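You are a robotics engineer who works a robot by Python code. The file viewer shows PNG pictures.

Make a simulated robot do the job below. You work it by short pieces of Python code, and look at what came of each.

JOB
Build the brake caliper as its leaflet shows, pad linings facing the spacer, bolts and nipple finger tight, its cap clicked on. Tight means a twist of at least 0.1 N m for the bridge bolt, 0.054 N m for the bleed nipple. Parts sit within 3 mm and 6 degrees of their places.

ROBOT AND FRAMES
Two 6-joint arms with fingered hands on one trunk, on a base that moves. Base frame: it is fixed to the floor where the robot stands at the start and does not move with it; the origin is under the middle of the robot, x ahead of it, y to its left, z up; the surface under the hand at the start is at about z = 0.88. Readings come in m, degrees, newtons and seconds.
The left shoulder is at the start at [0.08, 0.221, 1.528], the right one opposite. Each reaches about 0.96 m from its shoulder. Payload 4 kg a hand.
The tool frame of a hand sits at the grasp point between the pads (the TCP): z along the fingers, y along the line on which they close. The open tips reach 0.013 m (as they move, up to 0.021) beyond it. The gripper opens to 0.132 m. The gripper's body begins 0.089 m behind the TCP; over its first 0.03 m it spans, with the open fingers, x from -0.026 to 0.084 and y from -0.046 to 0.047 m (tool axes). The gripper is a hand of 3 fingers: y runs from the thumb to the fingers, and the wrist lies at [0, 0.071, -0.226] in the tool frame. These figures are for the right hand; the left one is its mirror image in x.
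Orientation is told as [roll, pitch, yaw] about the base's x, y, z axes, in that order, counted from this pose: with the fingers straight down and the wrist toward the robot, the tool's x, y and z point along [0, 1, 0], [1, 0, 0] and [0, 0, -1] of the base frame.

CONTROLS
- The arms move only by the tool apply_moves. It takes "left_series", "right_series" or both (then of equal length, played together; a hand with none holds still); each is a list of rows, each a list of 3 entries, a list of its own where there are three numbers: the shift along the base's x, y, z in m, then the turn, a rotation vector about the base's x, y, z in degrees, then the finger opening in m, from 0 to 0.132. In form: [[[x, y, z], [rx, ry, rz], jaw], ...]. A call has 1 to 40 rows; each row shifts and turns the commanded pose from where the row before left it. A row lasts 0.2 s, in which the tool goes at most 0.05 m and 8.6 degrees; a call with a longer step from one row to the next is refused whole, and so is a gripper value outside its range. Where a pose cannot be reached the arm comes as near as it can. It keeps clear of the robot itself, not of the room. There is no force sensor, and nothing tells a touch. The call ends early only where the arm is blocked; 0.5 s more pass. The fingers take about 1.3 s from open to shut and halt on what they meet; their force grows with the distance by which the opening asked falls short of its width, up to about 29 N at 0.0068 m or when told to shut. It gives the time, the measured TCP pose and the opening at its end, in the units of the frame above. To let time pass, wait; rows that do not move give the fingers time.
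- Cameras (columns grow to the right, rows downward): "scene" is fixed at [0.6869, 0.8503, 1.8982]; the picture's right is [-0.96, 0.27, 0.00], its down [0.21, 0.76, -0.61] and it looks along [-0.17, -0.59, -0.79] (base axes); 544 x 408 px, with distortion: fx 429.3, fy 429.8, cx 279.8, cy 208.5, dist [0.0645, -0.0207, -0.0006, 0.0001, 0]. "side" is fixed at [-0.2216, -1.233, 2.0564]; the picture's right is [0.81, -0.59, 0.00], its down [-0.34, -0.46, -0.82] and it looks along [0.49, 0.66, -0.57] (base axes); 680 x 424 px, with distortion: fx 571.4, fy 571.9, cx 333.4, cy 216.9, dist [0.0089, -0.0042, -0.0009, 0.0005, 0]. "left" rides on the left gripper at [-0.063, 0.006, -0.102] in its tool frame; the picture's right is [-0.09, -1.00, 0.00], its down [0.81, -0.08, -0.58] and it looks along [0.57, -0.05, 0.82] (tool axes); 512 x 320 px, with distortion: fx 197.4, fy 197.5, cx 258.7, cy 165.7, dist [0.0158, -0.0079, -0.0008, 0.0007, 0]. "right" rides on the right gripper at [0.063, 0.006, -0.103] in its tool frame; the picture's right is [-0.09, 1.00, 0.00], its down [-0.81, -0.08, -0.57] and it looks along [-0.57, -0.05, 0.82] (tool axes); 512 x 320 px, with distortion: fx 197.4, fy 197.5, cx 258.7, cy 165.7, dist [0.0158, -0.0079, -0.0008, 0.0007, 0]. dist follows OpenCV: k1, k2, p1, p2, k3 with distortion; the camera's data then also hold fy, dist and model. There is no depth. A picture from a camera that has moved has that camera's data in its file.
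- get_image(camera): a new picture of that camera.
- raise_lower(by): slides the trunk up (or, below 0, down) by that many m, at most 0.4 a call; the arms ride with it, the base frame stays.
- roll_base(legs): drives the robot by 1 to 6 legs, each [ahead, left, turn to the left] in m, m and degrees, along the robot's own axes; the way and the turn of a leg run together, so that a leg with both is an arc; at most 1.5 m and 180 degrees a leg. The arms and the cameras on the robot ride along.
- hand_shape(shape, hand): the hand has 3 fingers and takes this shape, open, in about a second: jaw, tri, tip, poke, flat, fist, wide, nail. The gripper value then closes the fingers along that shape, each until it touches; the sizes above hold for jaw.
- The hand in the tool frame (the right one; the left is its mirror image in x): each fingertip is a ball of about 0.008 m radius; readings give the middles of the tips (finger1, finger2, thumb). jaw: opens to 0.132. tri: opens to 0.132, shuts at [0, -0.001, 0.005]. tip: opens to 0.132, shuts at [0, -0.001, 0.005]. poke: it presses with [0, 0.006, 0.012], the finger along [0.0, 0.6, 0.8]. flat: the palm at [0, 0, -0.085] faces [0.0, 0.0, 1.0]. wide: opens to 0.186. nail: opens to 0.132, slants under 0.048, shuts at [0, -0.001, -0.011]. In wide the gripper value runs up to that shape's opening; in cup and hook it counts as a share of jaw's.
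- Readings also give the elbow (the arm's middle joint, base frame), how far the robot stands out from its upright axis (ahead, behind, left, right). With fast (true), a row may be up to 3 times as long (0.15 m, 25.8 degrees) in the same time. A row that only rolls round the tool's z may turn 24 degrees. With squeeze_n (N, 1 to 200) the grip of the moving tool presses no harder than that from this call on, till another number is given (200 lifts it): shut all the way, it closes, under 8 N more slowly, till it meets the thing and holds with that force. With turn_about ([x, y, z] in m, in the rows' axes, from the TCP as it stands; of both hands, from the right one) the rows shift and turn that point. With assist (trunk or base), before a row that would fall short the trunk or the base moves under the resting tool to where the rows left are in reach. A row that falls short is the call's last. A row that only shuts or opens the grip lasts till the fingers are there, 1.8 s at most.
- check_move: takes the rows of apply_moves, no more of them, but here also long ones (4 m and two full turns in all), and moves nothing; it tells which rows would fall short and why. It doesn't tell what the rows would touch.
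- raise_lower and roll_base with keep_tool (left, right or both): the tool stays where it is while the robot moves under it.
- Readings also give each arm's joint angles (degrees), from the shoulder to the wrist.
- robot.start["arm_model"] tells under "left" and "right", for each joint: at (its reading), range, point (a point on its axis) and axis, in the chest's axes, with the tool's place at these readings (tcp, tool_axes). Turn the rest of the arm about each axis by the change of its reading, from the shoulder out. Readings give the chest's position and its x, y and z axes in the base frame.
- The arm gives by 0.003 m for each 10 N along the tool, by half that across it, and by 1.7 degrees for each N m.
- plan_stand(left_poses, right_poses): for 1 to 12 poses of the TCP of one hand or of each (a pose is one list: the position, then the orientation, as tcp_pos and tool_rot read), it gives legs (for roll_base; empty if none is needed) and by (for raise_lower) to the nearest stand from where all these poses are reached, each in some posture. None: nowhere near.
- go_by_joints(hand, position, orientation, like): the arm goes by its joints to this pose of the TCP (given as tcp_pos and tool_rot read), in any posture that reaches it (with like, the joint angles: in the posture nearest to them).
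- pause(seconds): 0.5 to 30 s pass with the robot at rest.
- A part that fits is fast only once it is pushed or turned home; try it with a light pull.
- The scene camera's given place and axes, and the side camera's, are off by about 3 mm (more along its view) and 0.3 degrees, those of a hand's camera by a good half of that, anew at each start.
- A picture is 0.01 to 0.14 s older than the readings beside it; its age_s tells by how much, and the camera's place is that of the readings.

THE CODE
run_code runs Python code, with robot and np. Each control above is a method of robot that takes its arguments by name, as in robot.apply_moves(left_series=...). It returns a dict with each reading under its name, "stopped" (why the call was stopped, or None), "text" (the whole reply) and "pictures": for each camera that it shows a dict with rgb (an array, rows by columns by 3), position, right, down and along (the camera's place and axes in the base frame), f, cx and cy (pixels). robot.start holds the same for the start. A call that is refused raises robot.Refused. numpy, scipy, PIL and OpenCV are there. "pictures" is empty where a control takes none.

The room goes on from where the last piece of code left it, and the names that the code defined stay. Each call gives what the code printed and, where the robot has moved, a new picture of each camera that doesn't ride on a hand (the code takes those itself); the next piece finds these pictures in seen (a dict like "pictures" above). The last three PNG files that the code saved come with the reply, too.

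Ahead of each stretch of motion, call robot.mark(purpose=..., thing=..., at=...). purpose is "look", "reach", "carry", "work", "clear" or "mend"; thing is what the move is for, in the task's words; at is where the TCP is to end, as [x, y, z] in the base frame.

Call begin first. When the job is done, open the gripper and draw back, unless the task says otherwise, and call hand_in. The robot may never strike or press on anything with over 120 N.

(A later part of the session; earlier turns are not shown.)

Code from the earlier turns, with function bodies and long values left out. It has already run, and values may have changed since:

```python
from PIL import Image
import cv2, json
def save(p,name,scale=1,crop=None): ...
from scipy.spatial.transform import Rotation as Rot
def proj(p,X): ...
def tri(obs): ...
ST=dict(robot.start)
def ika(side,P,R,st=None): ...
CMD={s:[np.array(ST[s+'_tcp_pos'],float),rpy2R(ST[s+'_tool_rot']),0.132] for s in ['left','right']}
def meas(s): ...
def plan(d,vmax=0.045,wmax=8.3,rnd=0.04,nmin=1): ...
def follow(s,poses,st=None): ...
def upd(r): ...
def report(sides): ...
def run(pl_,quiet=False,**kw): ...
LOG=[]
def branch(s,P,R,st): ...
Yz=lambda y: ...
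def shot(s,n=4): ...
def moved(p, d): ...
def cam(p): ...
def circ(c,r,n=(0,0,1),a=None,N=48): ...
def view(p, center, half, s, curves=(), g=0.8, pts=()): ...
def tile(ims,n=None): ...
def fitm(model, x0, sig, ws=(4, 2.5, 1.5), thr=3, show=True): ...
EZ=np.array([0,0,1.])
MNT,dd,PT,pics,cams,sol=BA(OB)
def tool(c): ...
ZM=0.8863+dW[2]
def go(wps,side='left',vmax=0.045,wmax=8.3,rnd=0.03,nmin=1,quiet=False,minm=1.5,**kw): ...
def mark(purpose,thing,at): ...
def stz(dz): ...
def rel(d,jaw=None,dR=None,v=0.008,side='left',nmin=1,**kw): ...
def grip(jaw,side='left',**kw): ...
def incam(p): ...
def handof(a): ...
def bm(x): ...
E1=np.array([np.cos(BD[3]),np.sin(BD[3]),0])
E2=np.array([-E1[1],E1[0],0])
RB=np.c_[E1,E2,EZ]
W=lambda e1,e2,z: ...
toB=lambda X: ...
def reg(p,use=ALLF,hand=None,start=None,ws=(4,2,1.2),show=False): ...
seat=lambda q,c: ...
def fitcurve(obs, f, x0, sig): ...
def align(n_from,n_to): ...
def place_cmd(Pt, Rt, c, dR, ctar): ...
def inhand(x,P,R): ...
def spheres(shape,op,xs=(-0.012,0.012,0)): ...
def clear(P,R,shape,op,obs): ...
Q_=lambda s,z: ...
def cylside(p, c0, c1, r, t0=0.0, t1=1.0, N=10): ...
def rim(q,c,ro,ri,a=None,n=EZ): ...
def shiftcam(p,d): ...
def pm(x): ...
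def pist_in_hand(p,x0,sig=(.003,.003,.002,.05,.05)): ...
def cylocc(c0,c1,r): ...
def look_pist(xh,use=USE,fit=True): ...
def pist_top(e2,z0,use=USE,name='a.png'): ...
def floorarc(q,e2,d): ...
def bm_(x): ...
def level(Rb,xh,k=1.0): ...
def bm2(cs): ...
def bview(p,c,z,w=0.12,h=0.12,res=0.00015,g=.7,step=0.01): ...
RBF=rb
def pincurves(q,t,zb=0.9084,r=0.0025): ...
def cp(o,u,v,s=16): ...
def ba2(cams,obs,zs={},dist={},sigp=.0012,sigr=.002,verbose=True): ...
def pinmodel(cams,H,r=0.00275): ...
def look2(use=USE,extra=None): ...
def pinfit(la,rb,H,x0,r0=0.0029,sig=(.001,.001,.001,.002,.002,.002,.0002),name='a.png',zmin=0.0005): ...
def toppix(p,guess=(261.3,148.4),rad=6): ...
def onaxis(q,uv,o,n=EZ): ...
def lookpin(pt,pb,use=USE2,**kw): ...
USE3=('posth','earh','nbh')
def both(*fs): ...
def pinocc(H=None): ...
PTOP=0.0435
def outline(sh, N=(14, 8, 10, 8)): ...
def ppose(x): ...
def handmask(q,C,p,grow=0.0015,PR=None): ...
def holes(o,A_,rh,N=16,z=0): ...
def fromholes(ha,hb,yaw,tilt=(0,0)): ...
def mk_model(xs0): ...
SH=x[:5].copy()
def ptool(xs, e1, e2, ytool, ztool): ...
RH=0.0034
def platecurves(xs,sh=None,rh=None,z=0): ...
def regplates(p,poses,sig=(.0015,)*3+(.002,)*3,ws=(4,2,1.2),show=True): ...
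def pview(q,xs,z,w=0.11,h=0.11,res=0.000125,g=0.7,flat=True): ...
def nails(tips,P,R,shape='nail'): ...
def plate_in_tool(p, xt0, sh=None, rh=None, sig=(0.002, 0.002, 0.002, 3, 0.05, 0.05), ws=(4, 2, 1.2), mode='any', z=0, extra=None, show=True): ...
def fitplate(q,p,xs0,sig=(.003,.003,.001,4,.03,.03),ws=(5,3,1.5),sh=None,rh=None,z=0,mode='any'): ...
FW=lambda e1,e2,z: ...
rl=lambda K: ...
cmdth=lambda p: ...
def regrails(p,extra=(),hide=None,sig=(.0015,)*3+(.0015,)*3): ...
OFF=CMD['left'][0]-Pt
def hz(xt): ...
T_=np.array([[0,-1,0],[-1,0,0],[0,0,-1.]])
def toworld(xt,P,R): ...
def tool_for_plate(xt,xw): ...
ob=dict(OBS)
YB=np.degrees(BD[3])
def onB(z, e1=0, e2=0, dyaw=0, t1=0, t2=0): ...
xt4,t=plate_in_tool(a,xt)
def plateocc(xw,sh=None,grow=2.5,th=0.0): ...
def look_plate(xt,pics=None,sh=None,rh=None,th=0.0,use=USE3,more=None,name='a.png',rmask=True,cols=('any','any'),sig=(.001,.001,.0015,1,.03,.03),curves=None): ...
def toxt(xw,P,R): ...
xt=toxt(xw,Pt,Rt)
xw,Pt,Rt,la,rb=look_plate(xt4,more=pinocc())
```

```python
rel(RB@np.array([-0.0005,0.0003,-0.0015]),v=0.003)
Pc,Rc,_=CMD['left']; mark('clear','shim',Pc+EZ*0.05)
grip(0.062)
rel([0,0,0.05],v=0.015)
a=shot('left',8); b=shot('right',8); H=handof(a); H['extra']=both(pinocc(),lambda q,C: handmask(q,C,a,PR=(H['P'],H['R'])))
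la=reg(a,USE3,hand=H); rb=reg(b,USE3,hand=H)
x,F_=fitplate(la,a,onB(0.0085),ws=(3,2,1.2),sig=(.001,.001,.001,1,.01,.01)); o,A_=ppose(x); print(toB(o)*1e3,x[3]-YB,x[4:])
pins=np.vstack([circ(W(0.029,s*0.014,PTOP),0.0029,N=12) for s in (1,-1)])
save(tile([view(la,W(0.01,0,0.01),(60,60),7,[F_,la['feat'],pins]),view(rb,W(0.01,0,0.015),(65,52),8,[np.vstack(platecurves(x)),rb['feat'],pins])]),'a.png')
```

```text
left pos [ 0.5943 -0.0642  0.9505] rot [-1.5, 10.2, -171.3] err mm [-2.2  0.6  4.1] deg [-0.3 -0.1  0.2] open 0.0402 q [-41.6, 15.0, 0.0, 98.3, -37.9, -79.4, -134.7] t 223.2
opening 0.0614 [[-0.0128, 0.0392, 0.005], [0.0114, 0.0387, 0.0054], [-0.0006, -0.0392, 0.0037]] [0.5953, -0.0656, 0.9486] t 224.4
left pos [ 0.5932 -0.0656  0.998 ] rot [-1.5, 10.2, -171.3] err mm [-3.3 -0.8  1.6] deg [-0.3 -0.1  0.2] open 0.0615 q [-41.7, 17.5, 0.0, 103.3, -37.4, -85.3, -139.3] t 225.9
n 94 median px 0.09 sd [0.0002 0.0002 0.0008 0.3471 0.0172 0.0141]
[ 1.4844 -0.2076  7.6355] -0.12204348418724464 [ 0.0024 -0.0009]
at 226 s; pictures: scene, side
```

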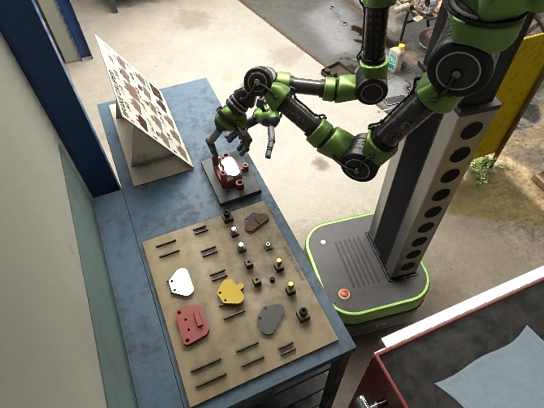

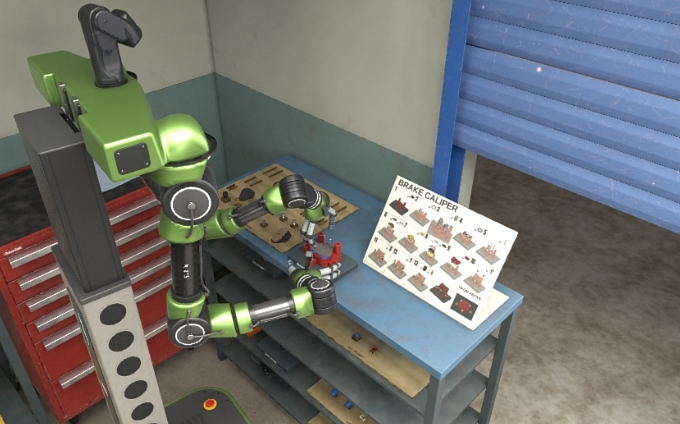

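```python
im=tile([view(la,W(0.01,0,0.01),(60,60),7,[F_,la['feat'],pins]),view(rb,W(0.01,0,0.015),(65,52),7,[np.vstack(platecurves(x)),rb['feat'],pins])]); print(im.shape)
save(im,'b.png'); import os; print(os.getcwd())
```

```text
(840, 1820, 3)
/workdir/runs/start0
at 226 s; pictures: b.png
```

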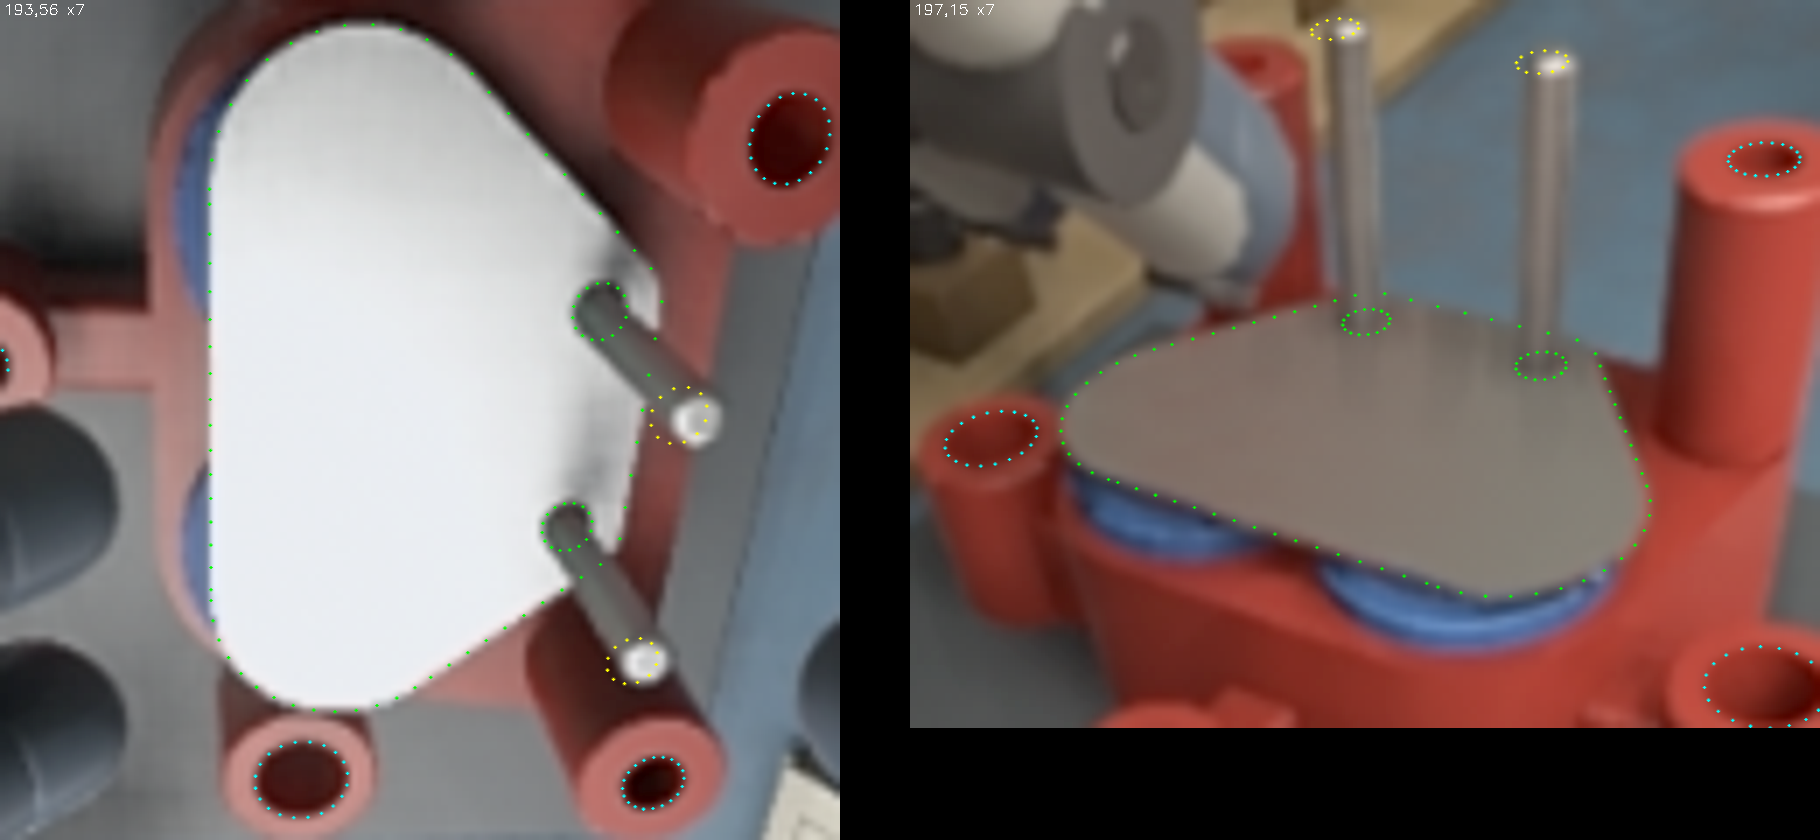

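```python
for uvl,uvr in ((cp((193,56),696,420,7),cp((197,15),436,24,7)),(cp((193,56),644,661,7),cp((197,15),641,59,7))):
    Xt,e=tri([(la,uvl),(rb,uvr)]); print(toB(Xt)*1e3,e)
xp1=fromholes(PT['p1a'],PT['p1b'],-62); xp2=fromholes([0.597,0.398,0.896],[0.617,0.419,0.896],-44)
ims=[]
for xs,ids_ in ((xp1,(2,4,6,93,95)),(xp2,(46,48,59,70,115))):
    o,A_=ppose(xs)
    for i in ids_:
        q=cam(LOG[i]); C=platecurves(xs); uv=proj(q,C[0]); hw=min(int(np.ptp(uv,axis=0).max()/2+10),95); ims.append(np.array(Image.fromarray(view(q,(uv.max(0)+uv.min(0))/2,hw,max(2,int(200/hw)),[np.vstack(C)],g=0.6)).resize((390,390))))
save(tile(ims,5),'a.png')
save(view(dict(RBF),ppose(xp1)[0],(45,30),12,[np.vstack(platecurves(xp1))],g=0.6),'b.png')
```

```text
[30.8702 13.6044 43.4273] [array([-0., -0.]), array([ 0., -0.])]
[ 30.5504 -14.2381  43.1901] [array([0.1, 0.1]), array([-0.1,  0.1])]
at 226 s; pictures: a.png, b.png
```

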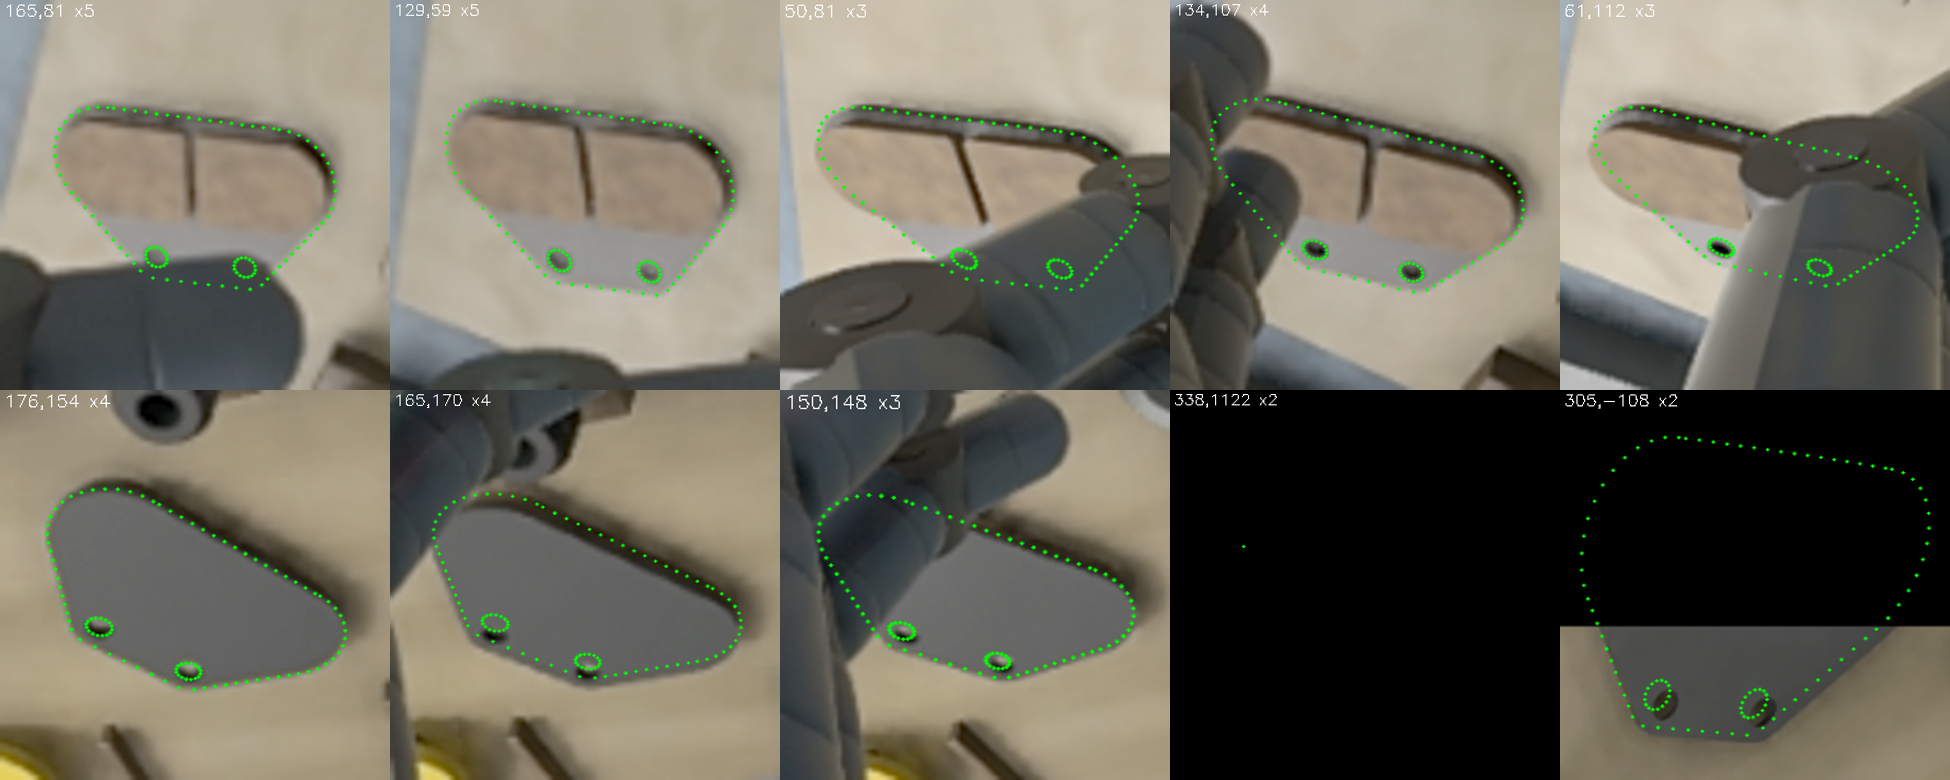

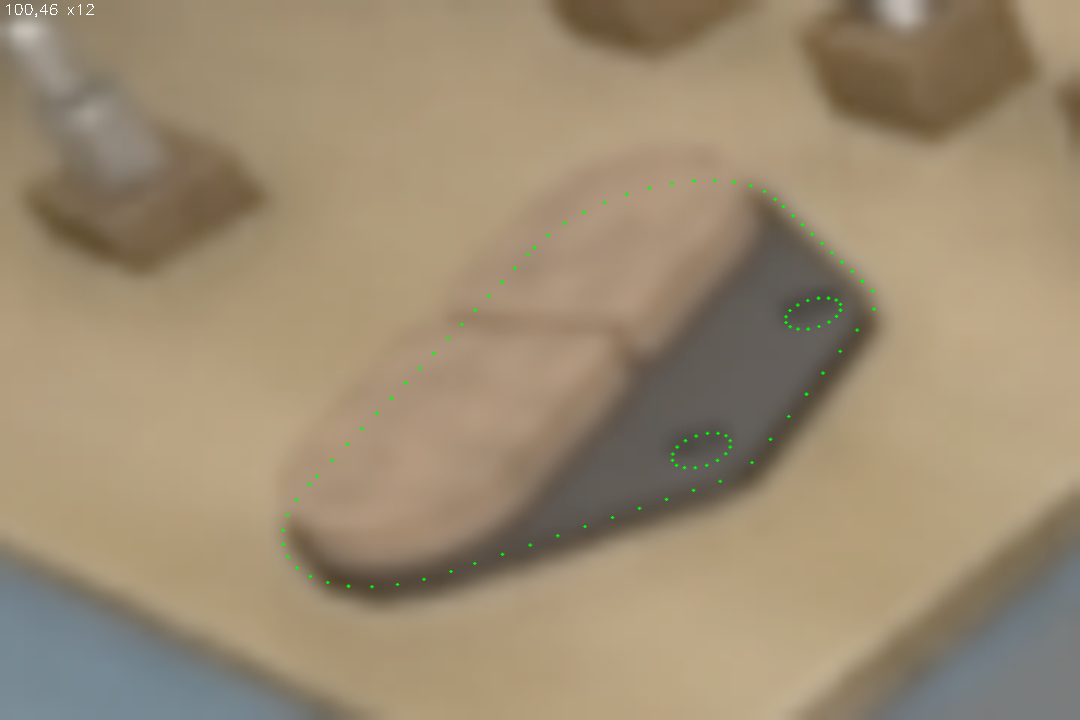

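```python
PINT=[W(0.0309,0.0136,PTOP),W(0.0306,-0.0142,PTOP)]
Pp=W(0,0,0.008+0.0125); 
for dz in (0.05,0.1,0.14,0.17):
    st=stz(dz); o1_=ppose(xp1)[0]; o2_=ppose(xp2)[0]; osp=np.array([0.670,0.329,0.91])
    print(dz,'pad1',[round(branch('left',np.r_[o1_[:2],z],Yz(-152),st)[0]) for z in (0.90,0.96)],'pad2',[round(branch('left',np.r_[o2_[:2],z],Yz(-134),st)[0]) for z in (0.90,0.96)],
      'spacer',[round(branch('left',np.r_[osp[:2],z],Yz(y),st)[0]) for z,y in ((0.90,-160),(0.90,-70))],
      'place',[round(branch('left',W(0,0,z),Yz(-81.6),st)[0],1) for z in (0.02,0.056,0.075)], branch('left',W(0,0,0.056),Yz(-81.6),st)[1].round(),
      'tilted',[round(branch('left',W(0,0,0.056),Rot.from_rotvec(ax*np.radians(s)).as_matrix()@Yz(-81.6),st)[0],1) for ax in (E1,E2) for s in (5,-5)],
      'obs',round(max(x[0] for x in ika('right',*CMD['right'][:2],st)),1))
print(ST['trunk travel left (down, up)'],ST['chest position'])
```

```text
0.05 pad1 [39, 32] pad2 [18, 16] spacer [3, 14] place [np.float64(-8.8), np.float64(-13.5), np.float64(-15.8)] [ -37.   33.    0.   70.  -35. -128.  -60.] tilted [np.float64(-14.4), np.float64(-12.3), np.float64(-14.5), np.float64(-12.2)] obs 12.7
0.1 pad1 [43, 38] pad2 [21, 18] spacer [4, 21] place [np.float64(-1.3), np.float64(-6.8), np.float64(-9.4)] [ -37.   33.    0.   62.  -32. -122.  -55.] tilted [np.float64(-7.7), np.float64(-5.5), np.float64(-7.4), np.float64(-5.8)] obs 15.2
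0.14 pad1 [47, 42] pad2 [24, 20] spacer [6, 29] place [np.float64(6.0), np.float64(-0.6), np.float64(-3.6)] [ -37.   34.    0.   54.  -30. -116.  -51.] tilted [np.float64(-1.2), np.float64(0.6), np.float64(-0.7), np.float64(0.0)] obs 17.5
0.17 pad1 [51, 44] pad2 [27, 22] spacer [7, -99] place [np.float64(13.1), np.float64(4.8), np.float64(1.3)] [ -37.   35.    0.   47.  -28. -110.  -47.] tilted [np.float64(5.0), np.float64(5.6), np.float64(5.4), np.float64(5.0)] obs 19.3
[-0.666, 0.174] [0.0617, -0.0004, 1.4124]
at 226 s; pictures: none, as the robot has not moved
```

```python
Pc,Rc,_=CMD['left']; Pr,Rr,jr=CMD['right']
o1_=ppose(xp1)[0]; Rg=Yz(-152); Ph=np.r_[o1_[:2],ZM+0.0125+0.04]+OFF
mark('reach','pad',Ph-EZ*0.04)
pp=plan({'left':[(Pc+[-0.005,0.03,0.008],Rc,0.1),(Ph+[0.005,-0.03,0.045],Rg,0.1),(Ph,Rg,0.1)],'right':[(Pr+EZ*0.02,Rr,jr)]},rnd=0.03)
print(follow('left',pp['left'])[0],follow('right',pp['right'])[0],[clear(p[0],p[1],'jaw',p[2],ob) for p in pp['left'][:5]])
run(pp)
r=robot.raise_lower(by=0.17,keep_tool='both'); upd(r); print(r['stopped'],ST['trunk travel left (down, up)']); report(['left','right'])
```

```text
21.223901341828807 9.59542589398346 [{'post1': 43.6, 'post2': 54.6, 'pin1': 39.3, 'pin2': 44.8}, {'post1': 39.4, 'post2': 76.9, 'pin1': 45.9, 'pin2': 62.8}, {'post1': 45.8, 'post2': 108.0, 'pin1': 68.0, 'pin2': 92.2}, {'post1': 71.2, 'post2': 134.4, 'pin1': 94.7, 'pin2': 115.0}, {'post1': 99.7, 'post2': 158.4, 'pin1': 115.7, 'pin2': 138.6}]
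left pos [0.5596 0.1339 0.9402] rot [0.3, -0.3, -152.0] err mm [-1.   1.2  1.3] deg [-0.4  0.1  0. ] open 0.0989 q [-18.6, 2.8, 0.0, 115.4, -27.7, -88.4, -139.9] t 227.9
right pos [ 0.5221 -0.1243  0.9676] rot [69.6, 0.0, -47.2] err mm [ 0.2 -0.1 -1.1] deg [0. 0. 0.] open 0.132 q [19.8, -13.9, 0.0, 111.6, 75.9, -105.9, 17.2] t 227.9
None [-0.836, 0.004]
left pos [0.5598 0.1341 0.94  ] rot [0.2, -0.2, -151.9] err mm [-0.8  1.4  1.1] deg [-0.3  0.1  0.1] open 0.0989 q [-18.6, -0.6, 0.0, 90.1, -31.4, -63.3, -125.4] t 231.0
right pos [ 0.5231 -0.1234  0.9677] rot [69.6, 0.0, -47.2] err mm [ 1.2  0.8 -1. ] deg [0. 0. 0.] open 0.132 q [19.8, -7.8, 0.0, 76.5, 70.1, -97.2, -11.2] t 231.0
at 231 s; pictures: scene, side
```

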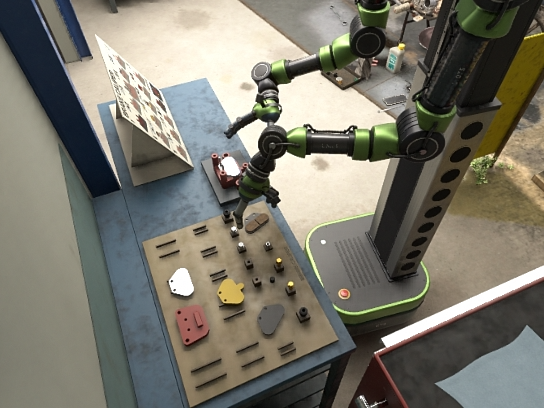

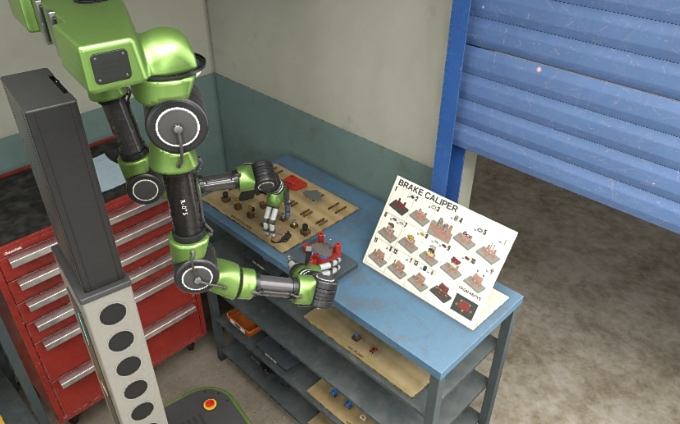

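```python
p1=shot('left',8); b=shot('right',8); RBF=reg(b,USE3,hand=dict(tips=p1['tips'],P=meas('left')[0],R=meas('left')[1],shape='jaw',extra=pinocc())); print(RBF['corr']*1e3)
q=cam(p1)
def stadium(r,b,N=14):
    an=np.linspace(np.pi,0,N); arc=np.c_[r*np.cos(an),b+r*np.sin(an)]; s=np.linspace(0.15,0.9,5)*b
    h=np.vstack([np.c_[np.full(5,-r),s],arc,np.c_[np.full(5,r),s[::-1]]]); h=np.vstack([h,h[::-1]*[1,-1]]); return np.c_[h,np.zeros(len(h))]
o,A_=ppose(xp1)
save(view(q,o+A_[:,0]*0.008,(110,75),7,[np.vstack(platecurves(xp1)),o+EZ*0.0055+stadium(0.0157,0.025)@A_.T],g=0.6),'a.png'); save(p1,'b.png',2)
```

```text
[ 0.4073  0.1709 -0.3791  0.9917 -2.2064  0.9129]
at 231 s; pictures: a.png, b.png
```

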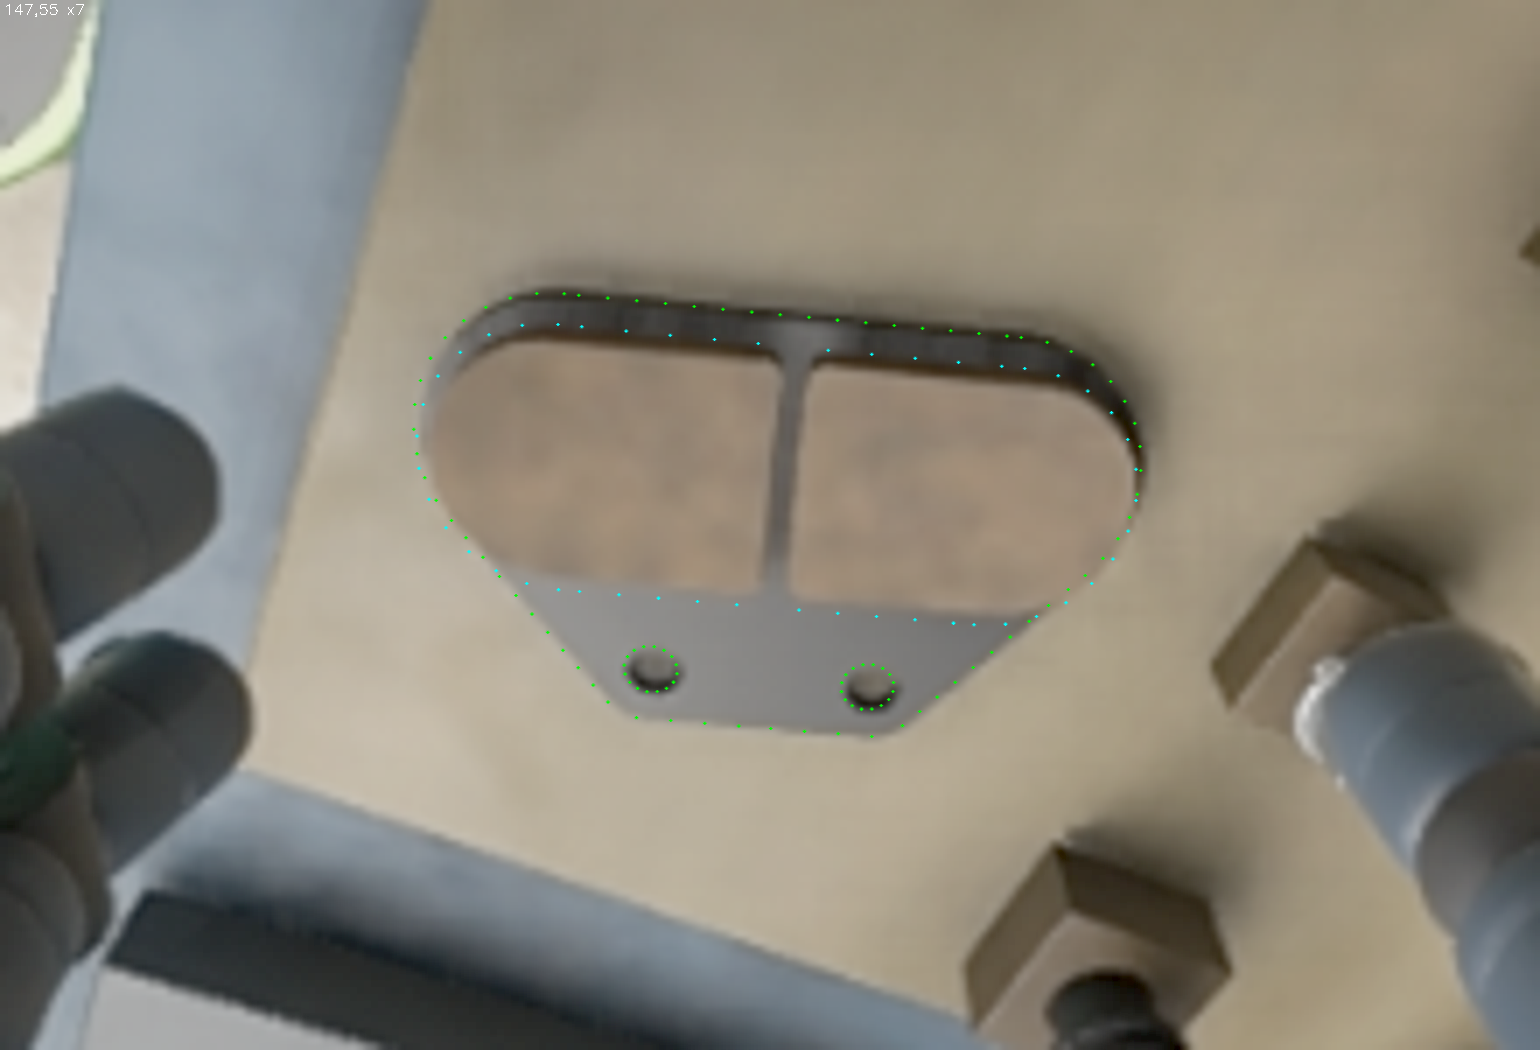

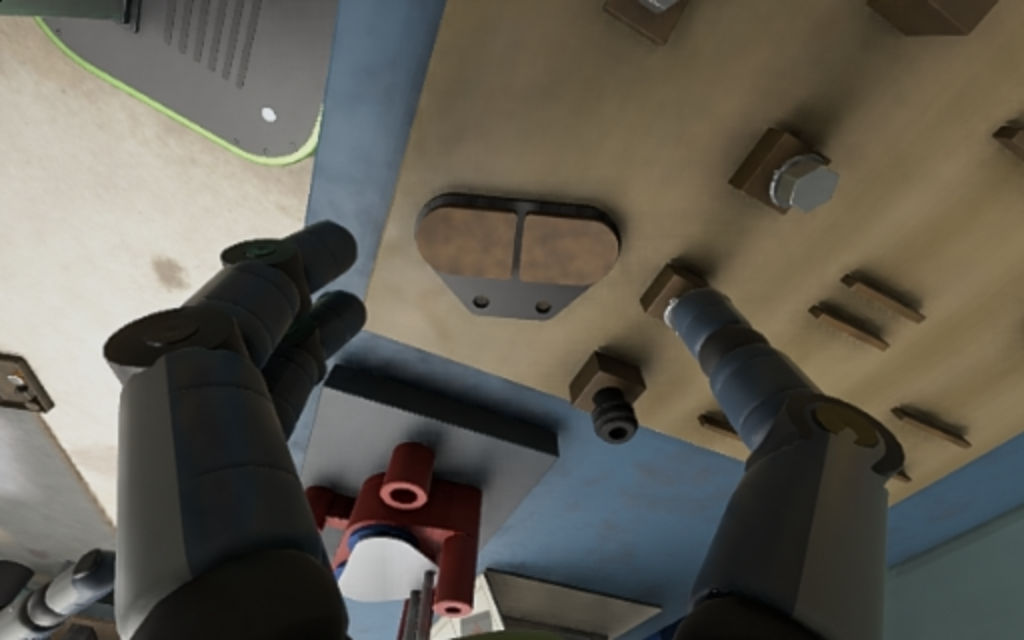

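```python
def prism(o,A_,L,z0,z1,q):
    # silhouette of an outline L between heights z0 (bottom) and z1 (top)
    T=np.roll(L,-1,0)-np.roll(L,1,0); nr=np.c_[T[:,1],-T[:,0],np.zeros(len(L))]
    if np.sum((L-L.mean(0))*nr)<0: nr=-nr
    X=o+L@A_.T; near=np.sum((nr@A_.T)*(q['position']-X),1)>0
    return X+np.outer(np.where(near,z0,z1),A_[:,2]),near
def inside(q,C,poly3,grow):
    poly=cv2.convexHull(proj(q,poly3).astype(np.float32)); return np.array([cv2.pointPolygonTest(poly,(float(u),float(v)),True)>-grow for u,v in proj(q,C)])
def padcurves(x,q,d):
    # d=(backing thickness, lining height, lining r, lining b); x is the pose of the backing's top face
    o,A_=ppose(x); L=stadium(d[2],d[3]); top=o+A_[:,2]*d[1]+L@A_.T
    S,near=prism(o,A_,outline(SH),-d[0],0,q)
    return [S,*holes(o,A_,RH),top]
rbq=dict(RBF); xp=xp1.copy(); xp[2]=ZM+0.0035
d0=np.array([0.0035,0.0055,0.0145,0.0255]); masks={}
def m(z):
    d=z[3:7]; x=np.r_[z[0],z[1],ZM+d[0],z[2],0,0]; out=[]
    for k,qq in enumerate((moved(q,z[7:13]),moved(rbq,z[13:19]))):
        Cs=padcurves(x,qq,d)
        if k not in masks: masks[k]=[~inside(qq,Cs[0],Cs[3],1.5),np.ones(16,bool),np.ones(16,bool),np.abs(stadium(d[2],d[3])[:,1])>0.005]
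        out+=[(qq,C,'any',True,mk) for C,mk in zip(Cs,masks[k])]
    return out
z,E=fitm(m,np.r_[xp[:2],xp[3],d0,np.zeros(12)],np.r_[.002,.002,3,.001,.002,.002,.002,([.001]*3+[.001]*3),([.0007]*3+[.002]*3)],ws=(3,2,1.2),show=False)
print(z[:3],z[3:7]*1e3,z[7:]*1e3); M=m(z); PD=z[3:7].copy(); xp1=np.r_[z[0],z[1],ZM+PD[0],z[2],0,0]; qp1=M[0][0]
o,A_=ppose(xp1)
save(tile([view(M[0][0],o+A_[:,0]*0.008,(62,45),8,[np.vstack([k[1][k[4]] for k in M[:4]])],g=0.6),view(M[4][0],o+A_[:,0]*0.008,(36,30),12,[np.vstack([k[1][k[4]] for k in M[4:]])],g=0.6)]),'a.png')
save(pview(qp1,xp1,ZM,w=0.17,h=0.11,res=0.000125),'b.png')
```

```text
[  0.5585   0.134  -61.982 ] [ 3.5803  4.8802 14.048  26.2618] [ 0.3359 -0.4174 -0.5282 -0.0225  0.0698 -0.0561  0.2697  0.2307 -0.2161  0.1417  1.8876 -0.2368]
at 231 s; pictures: a.png, b.png
```

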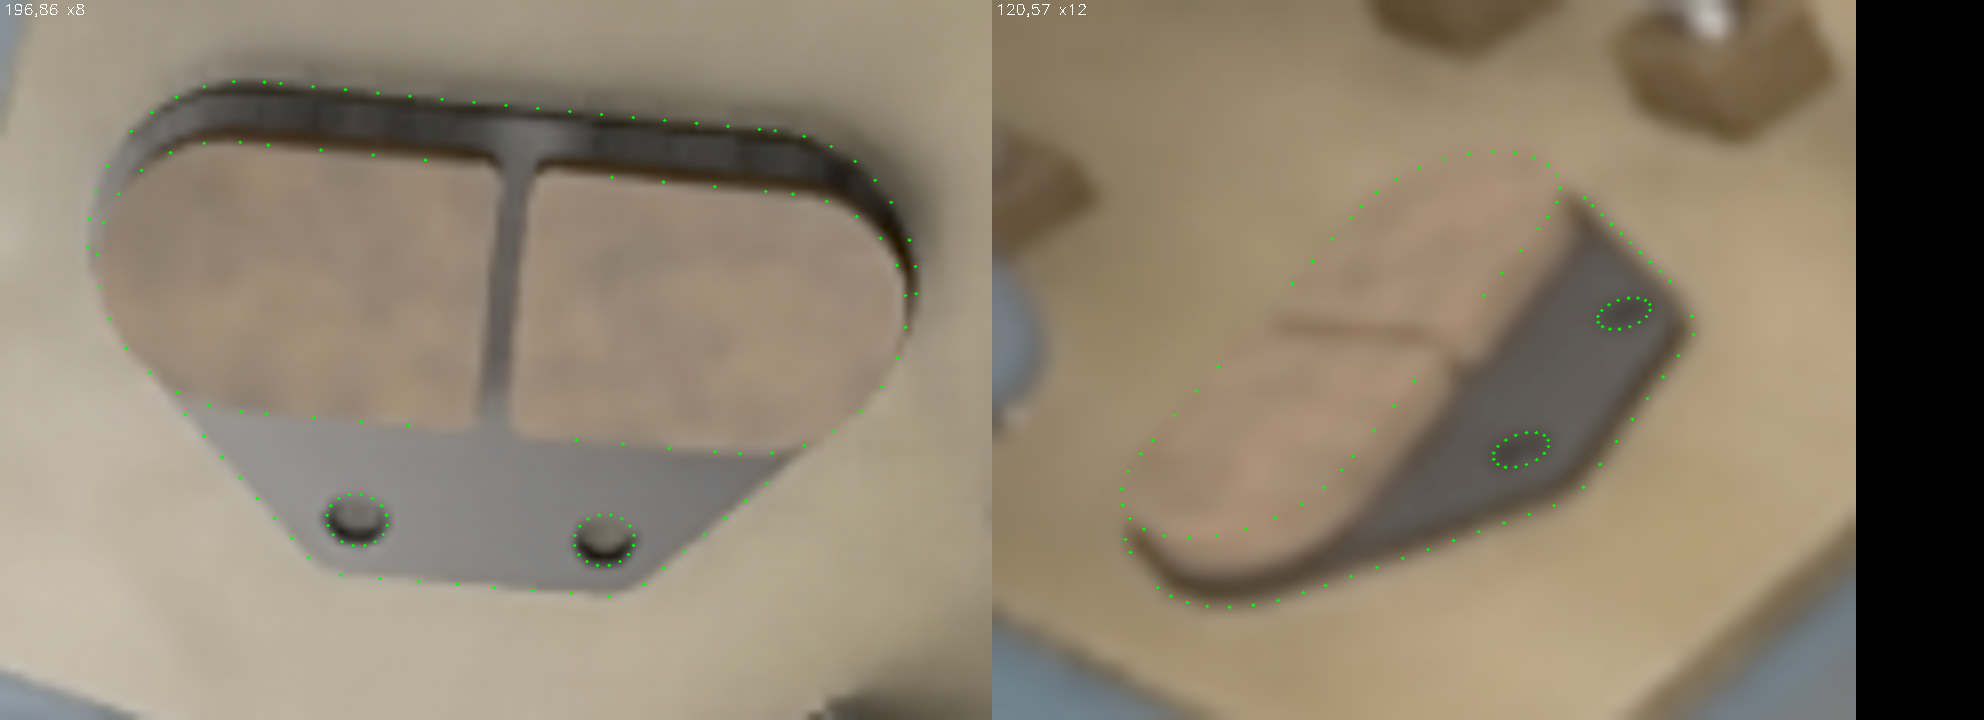

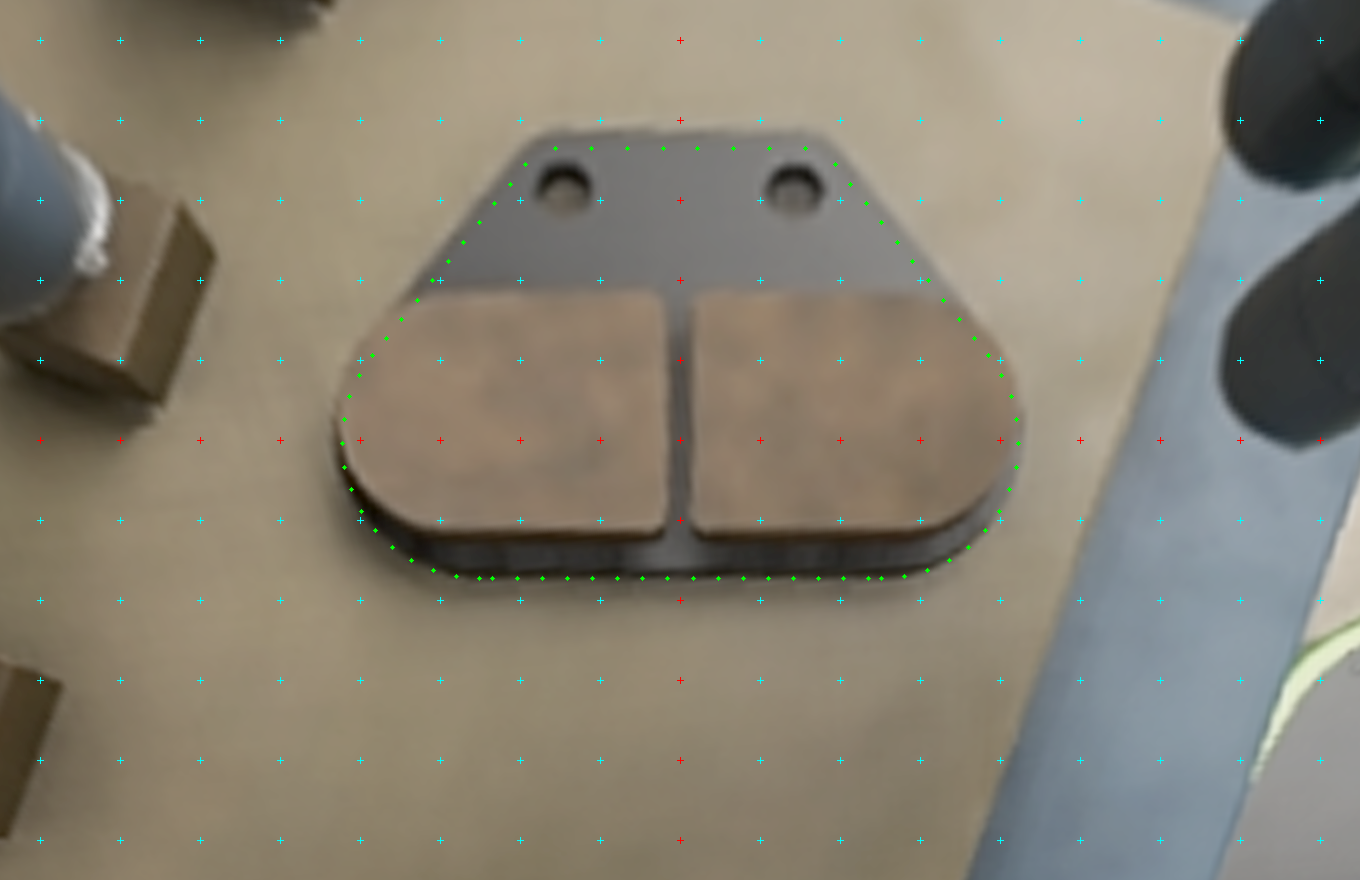

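```python
Pt,Rt=tool(qp1); OFF=CMD['left'][0]-Pt; print(OFF)
o,A_=ppose(xp1); Rg=Yz(xp1[3]-90); Rg=Rot.from_rotvec(Rg[:,0]*np.radians(-0.5)).as_matrix()@Rg
Pg=np.r_[(o+A_[:,1]*0.00175)[:2],ZM+0.0151]; print([round((Pg+Rg@t_)[2]-ZM,4) for t_ in ([0,0.047,0.0055],[0,-0.048,0.004])])
Rn=Rg@Rt.T@CMD['left'][1]
go([(Pg+OFF+EZ*0.018,Rn,0.087,0.012),(Pg+OFF+EZ*0.002,Rn,0.087,0.006)],rnd=0.004)
def pad_in_tool(p,xt0,up=True,ws=(3,2,1.2),sig=(.002,.002,.002,2,.02,.02)):
    t=incam(p); PR=(np.zeros(3),np.eye(3)); tq=dict(position=T_@t['position'])
    cv=lambda x:[C@T_.T for C in (padcurves(x,tq,PD) if up else [prism(*ppose(x),outline(SH),-PD[0],0,tq)[0],*holes(*ppose(x),RH)])]
    Cs=cv(xt0); mk=[handmask(t,C,p,grow=0.0015,PR=PR) for C in Cs]
    if up: mk[0]&=~inside(t,Cs[0],Cs[3],1.5); mk[3]&=np.abs(stadium(*PD[2:])[:,1])>0.005
    m=lambda x:[(t,C,'any',True,k) for C,k in zip(cv(x),mk)]
    x,E=fitm(m,xt0,sig,ws=ws); t['feat']=np.vstack([k[1][k[4]] for k in m(x)]); return x,t
p2=shot('left',8); xt,t=pad_in_tool(p2,toxt(xp1,Pg+EZ*0.002,Rg)); print(xt,toxt(xp1,Pg,Rg),p2['tips'])
save(view(t,(258,150),(130,80),6,[t['feat']],g=0.6),'a.png')
```

```text
[ 0.0016 -0.0016 -0.0016]
[np.float64(0.01), np.float64(0.0107)]
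left pos [0.5597 0.1336 0.9052] rot [0.2, -0.2, -151.9] err mm [-1.9  0.4  2.4] deg [-0.2 -0.3  0.1] open 0.0853 q [-18.6, 0.4, 0.0, 83.0, -33.2, -58.2, -121.7] t 232.7
n 130 median px 0.09 sd [0.0003 0.0002 0.0004 0.5144 0.0147 0.0076]
[ -0.001    0.0002  -0.0139 -90.0382  -0.003   -0.0056] [ -0.0016   0.      -0.0115 -90.      -0.0087   0.    ] [[-0.0121, 0.0514, 0.0048], [0.0124, 0.0513, 0.0059], [-0.0002, -0.0525, 0.0042]]
at 233 s; pictures: scene, side, a.png
```

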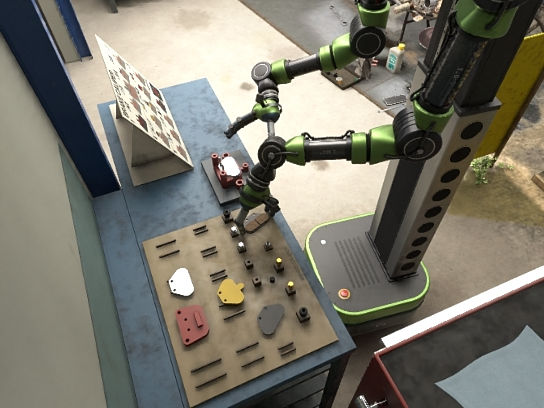

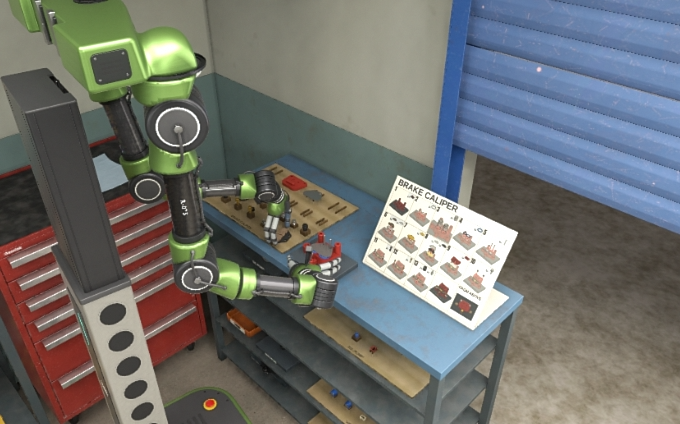

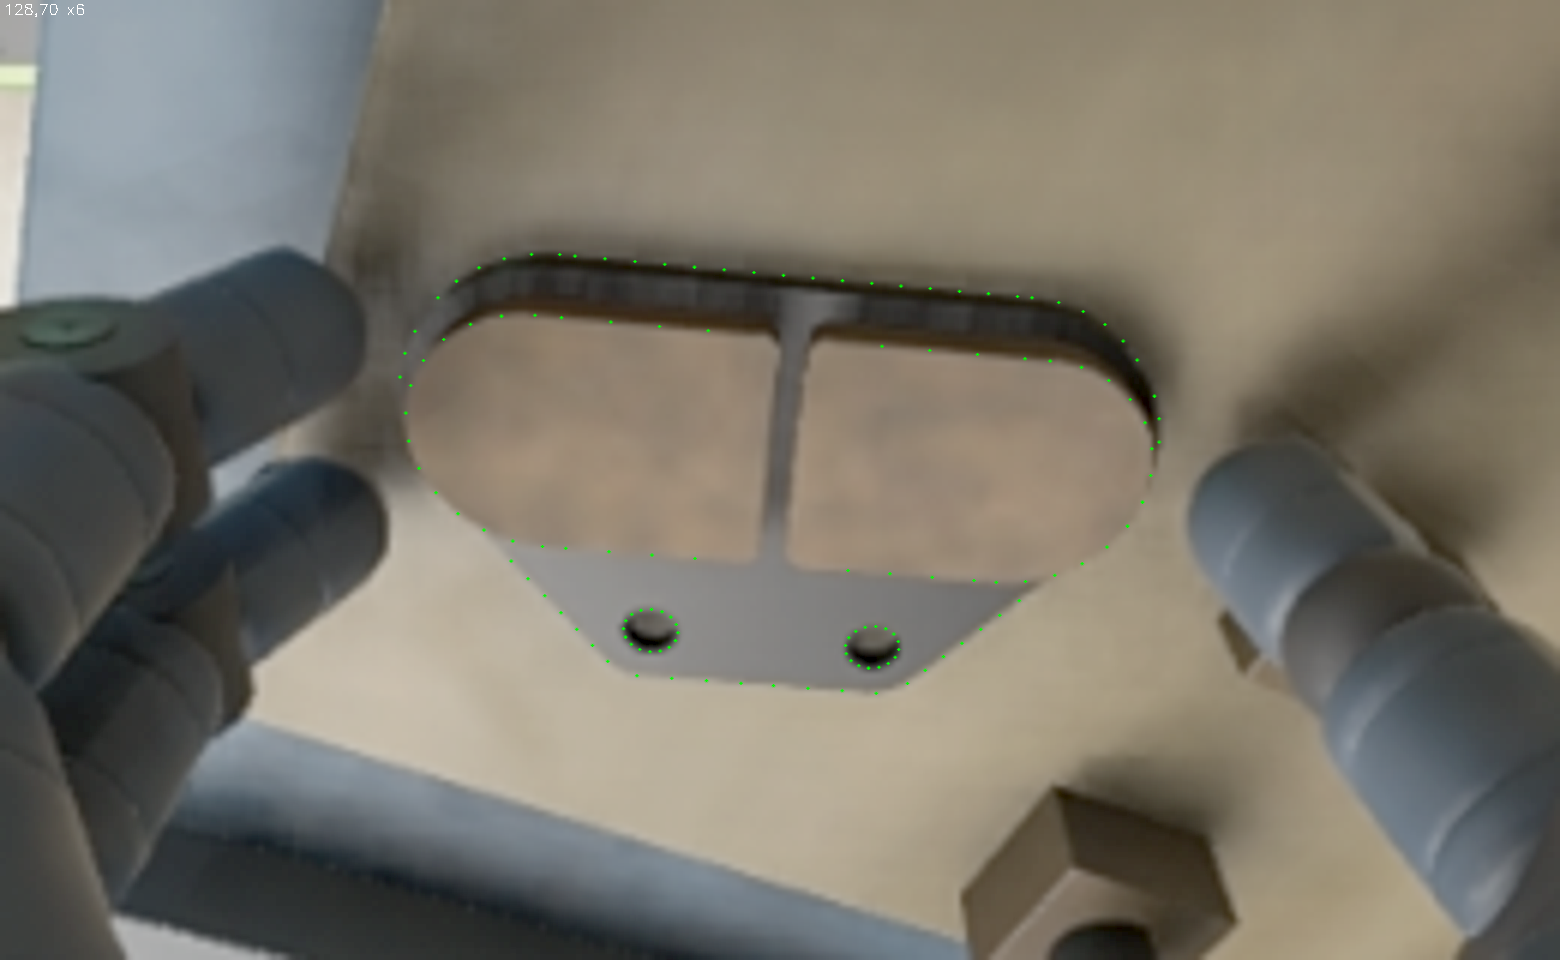

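```python
Rc=CMD['left'][1]; rel(Rc@np.array([0,-0.0005,0.0031]),v=0.003)
grip(0,squeeze_n=10)
p3=shot('left',6); xt,t=pad_in_tool(p3,xt+[-0.0005,0,0.003,0,0,0]); print(xt)
mark('carry','pad',W(0,0,0.06))
rel([0,0,0.008],v=0.003)
p4=shot('left',8); xt,t=pad_in_tool(p4,xt); print(xt,p4['tips'],p4['open'])
save(view(t,(258,150),(130,80),6,[t['feat']],g=0.6),'a.png')
```

```text
left pos [0.5609 0.1331 0.903 ] rot [0.2, -0.2, -152.0] err mm [-1.1 -0.4  3.3] deg [-0.2 -0.3  0. ] open 0.0854 q [-18.6, 0.7, 0.0, 82.2, -33.4, -57.7, -121.4] t 233.3
opening 0.0707 [[-0.012, 0.0461, 0.0046], [0.0116, 0.0438, 0.0046], [0.0001, -0.0429, 0.0039]] [0.561, 0.1331, 0.903] t 234.5
n 111 median px 0.09 sd [0.0004 0.0003 0.0006 0.6313 0.0173 0.0096]
[ -0.0028   0.0006  -0.0109 -89.9362  -0.0052  -0.006 ]
left pos [0.5593 0.1341 0.9097] rot [0.2, -0.4, -151.9] err mm [-2.7  0.6  2. ] deg [-0.3 -0.1  0.1] open 0.0706 q [-18.5, 0.4, 0.0, 83.8, -32.7, -59.0, -122.6] t 235.8
n 100 median px 0.09 sd [0.0005 0.0004 0.0007 0.7815 0.0192 0.0103]
[ -0.0028   0.0009  -0.0114 -90.0171  -0.0058  -0.0218] [[-0.012, 0.0461, 0.0046], [0.0116, 0.0438, 0.0046], [0.0001, -0.0429, 0.0039]] 0.0706
at 236 s; pictures: scene, side, a.png
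```

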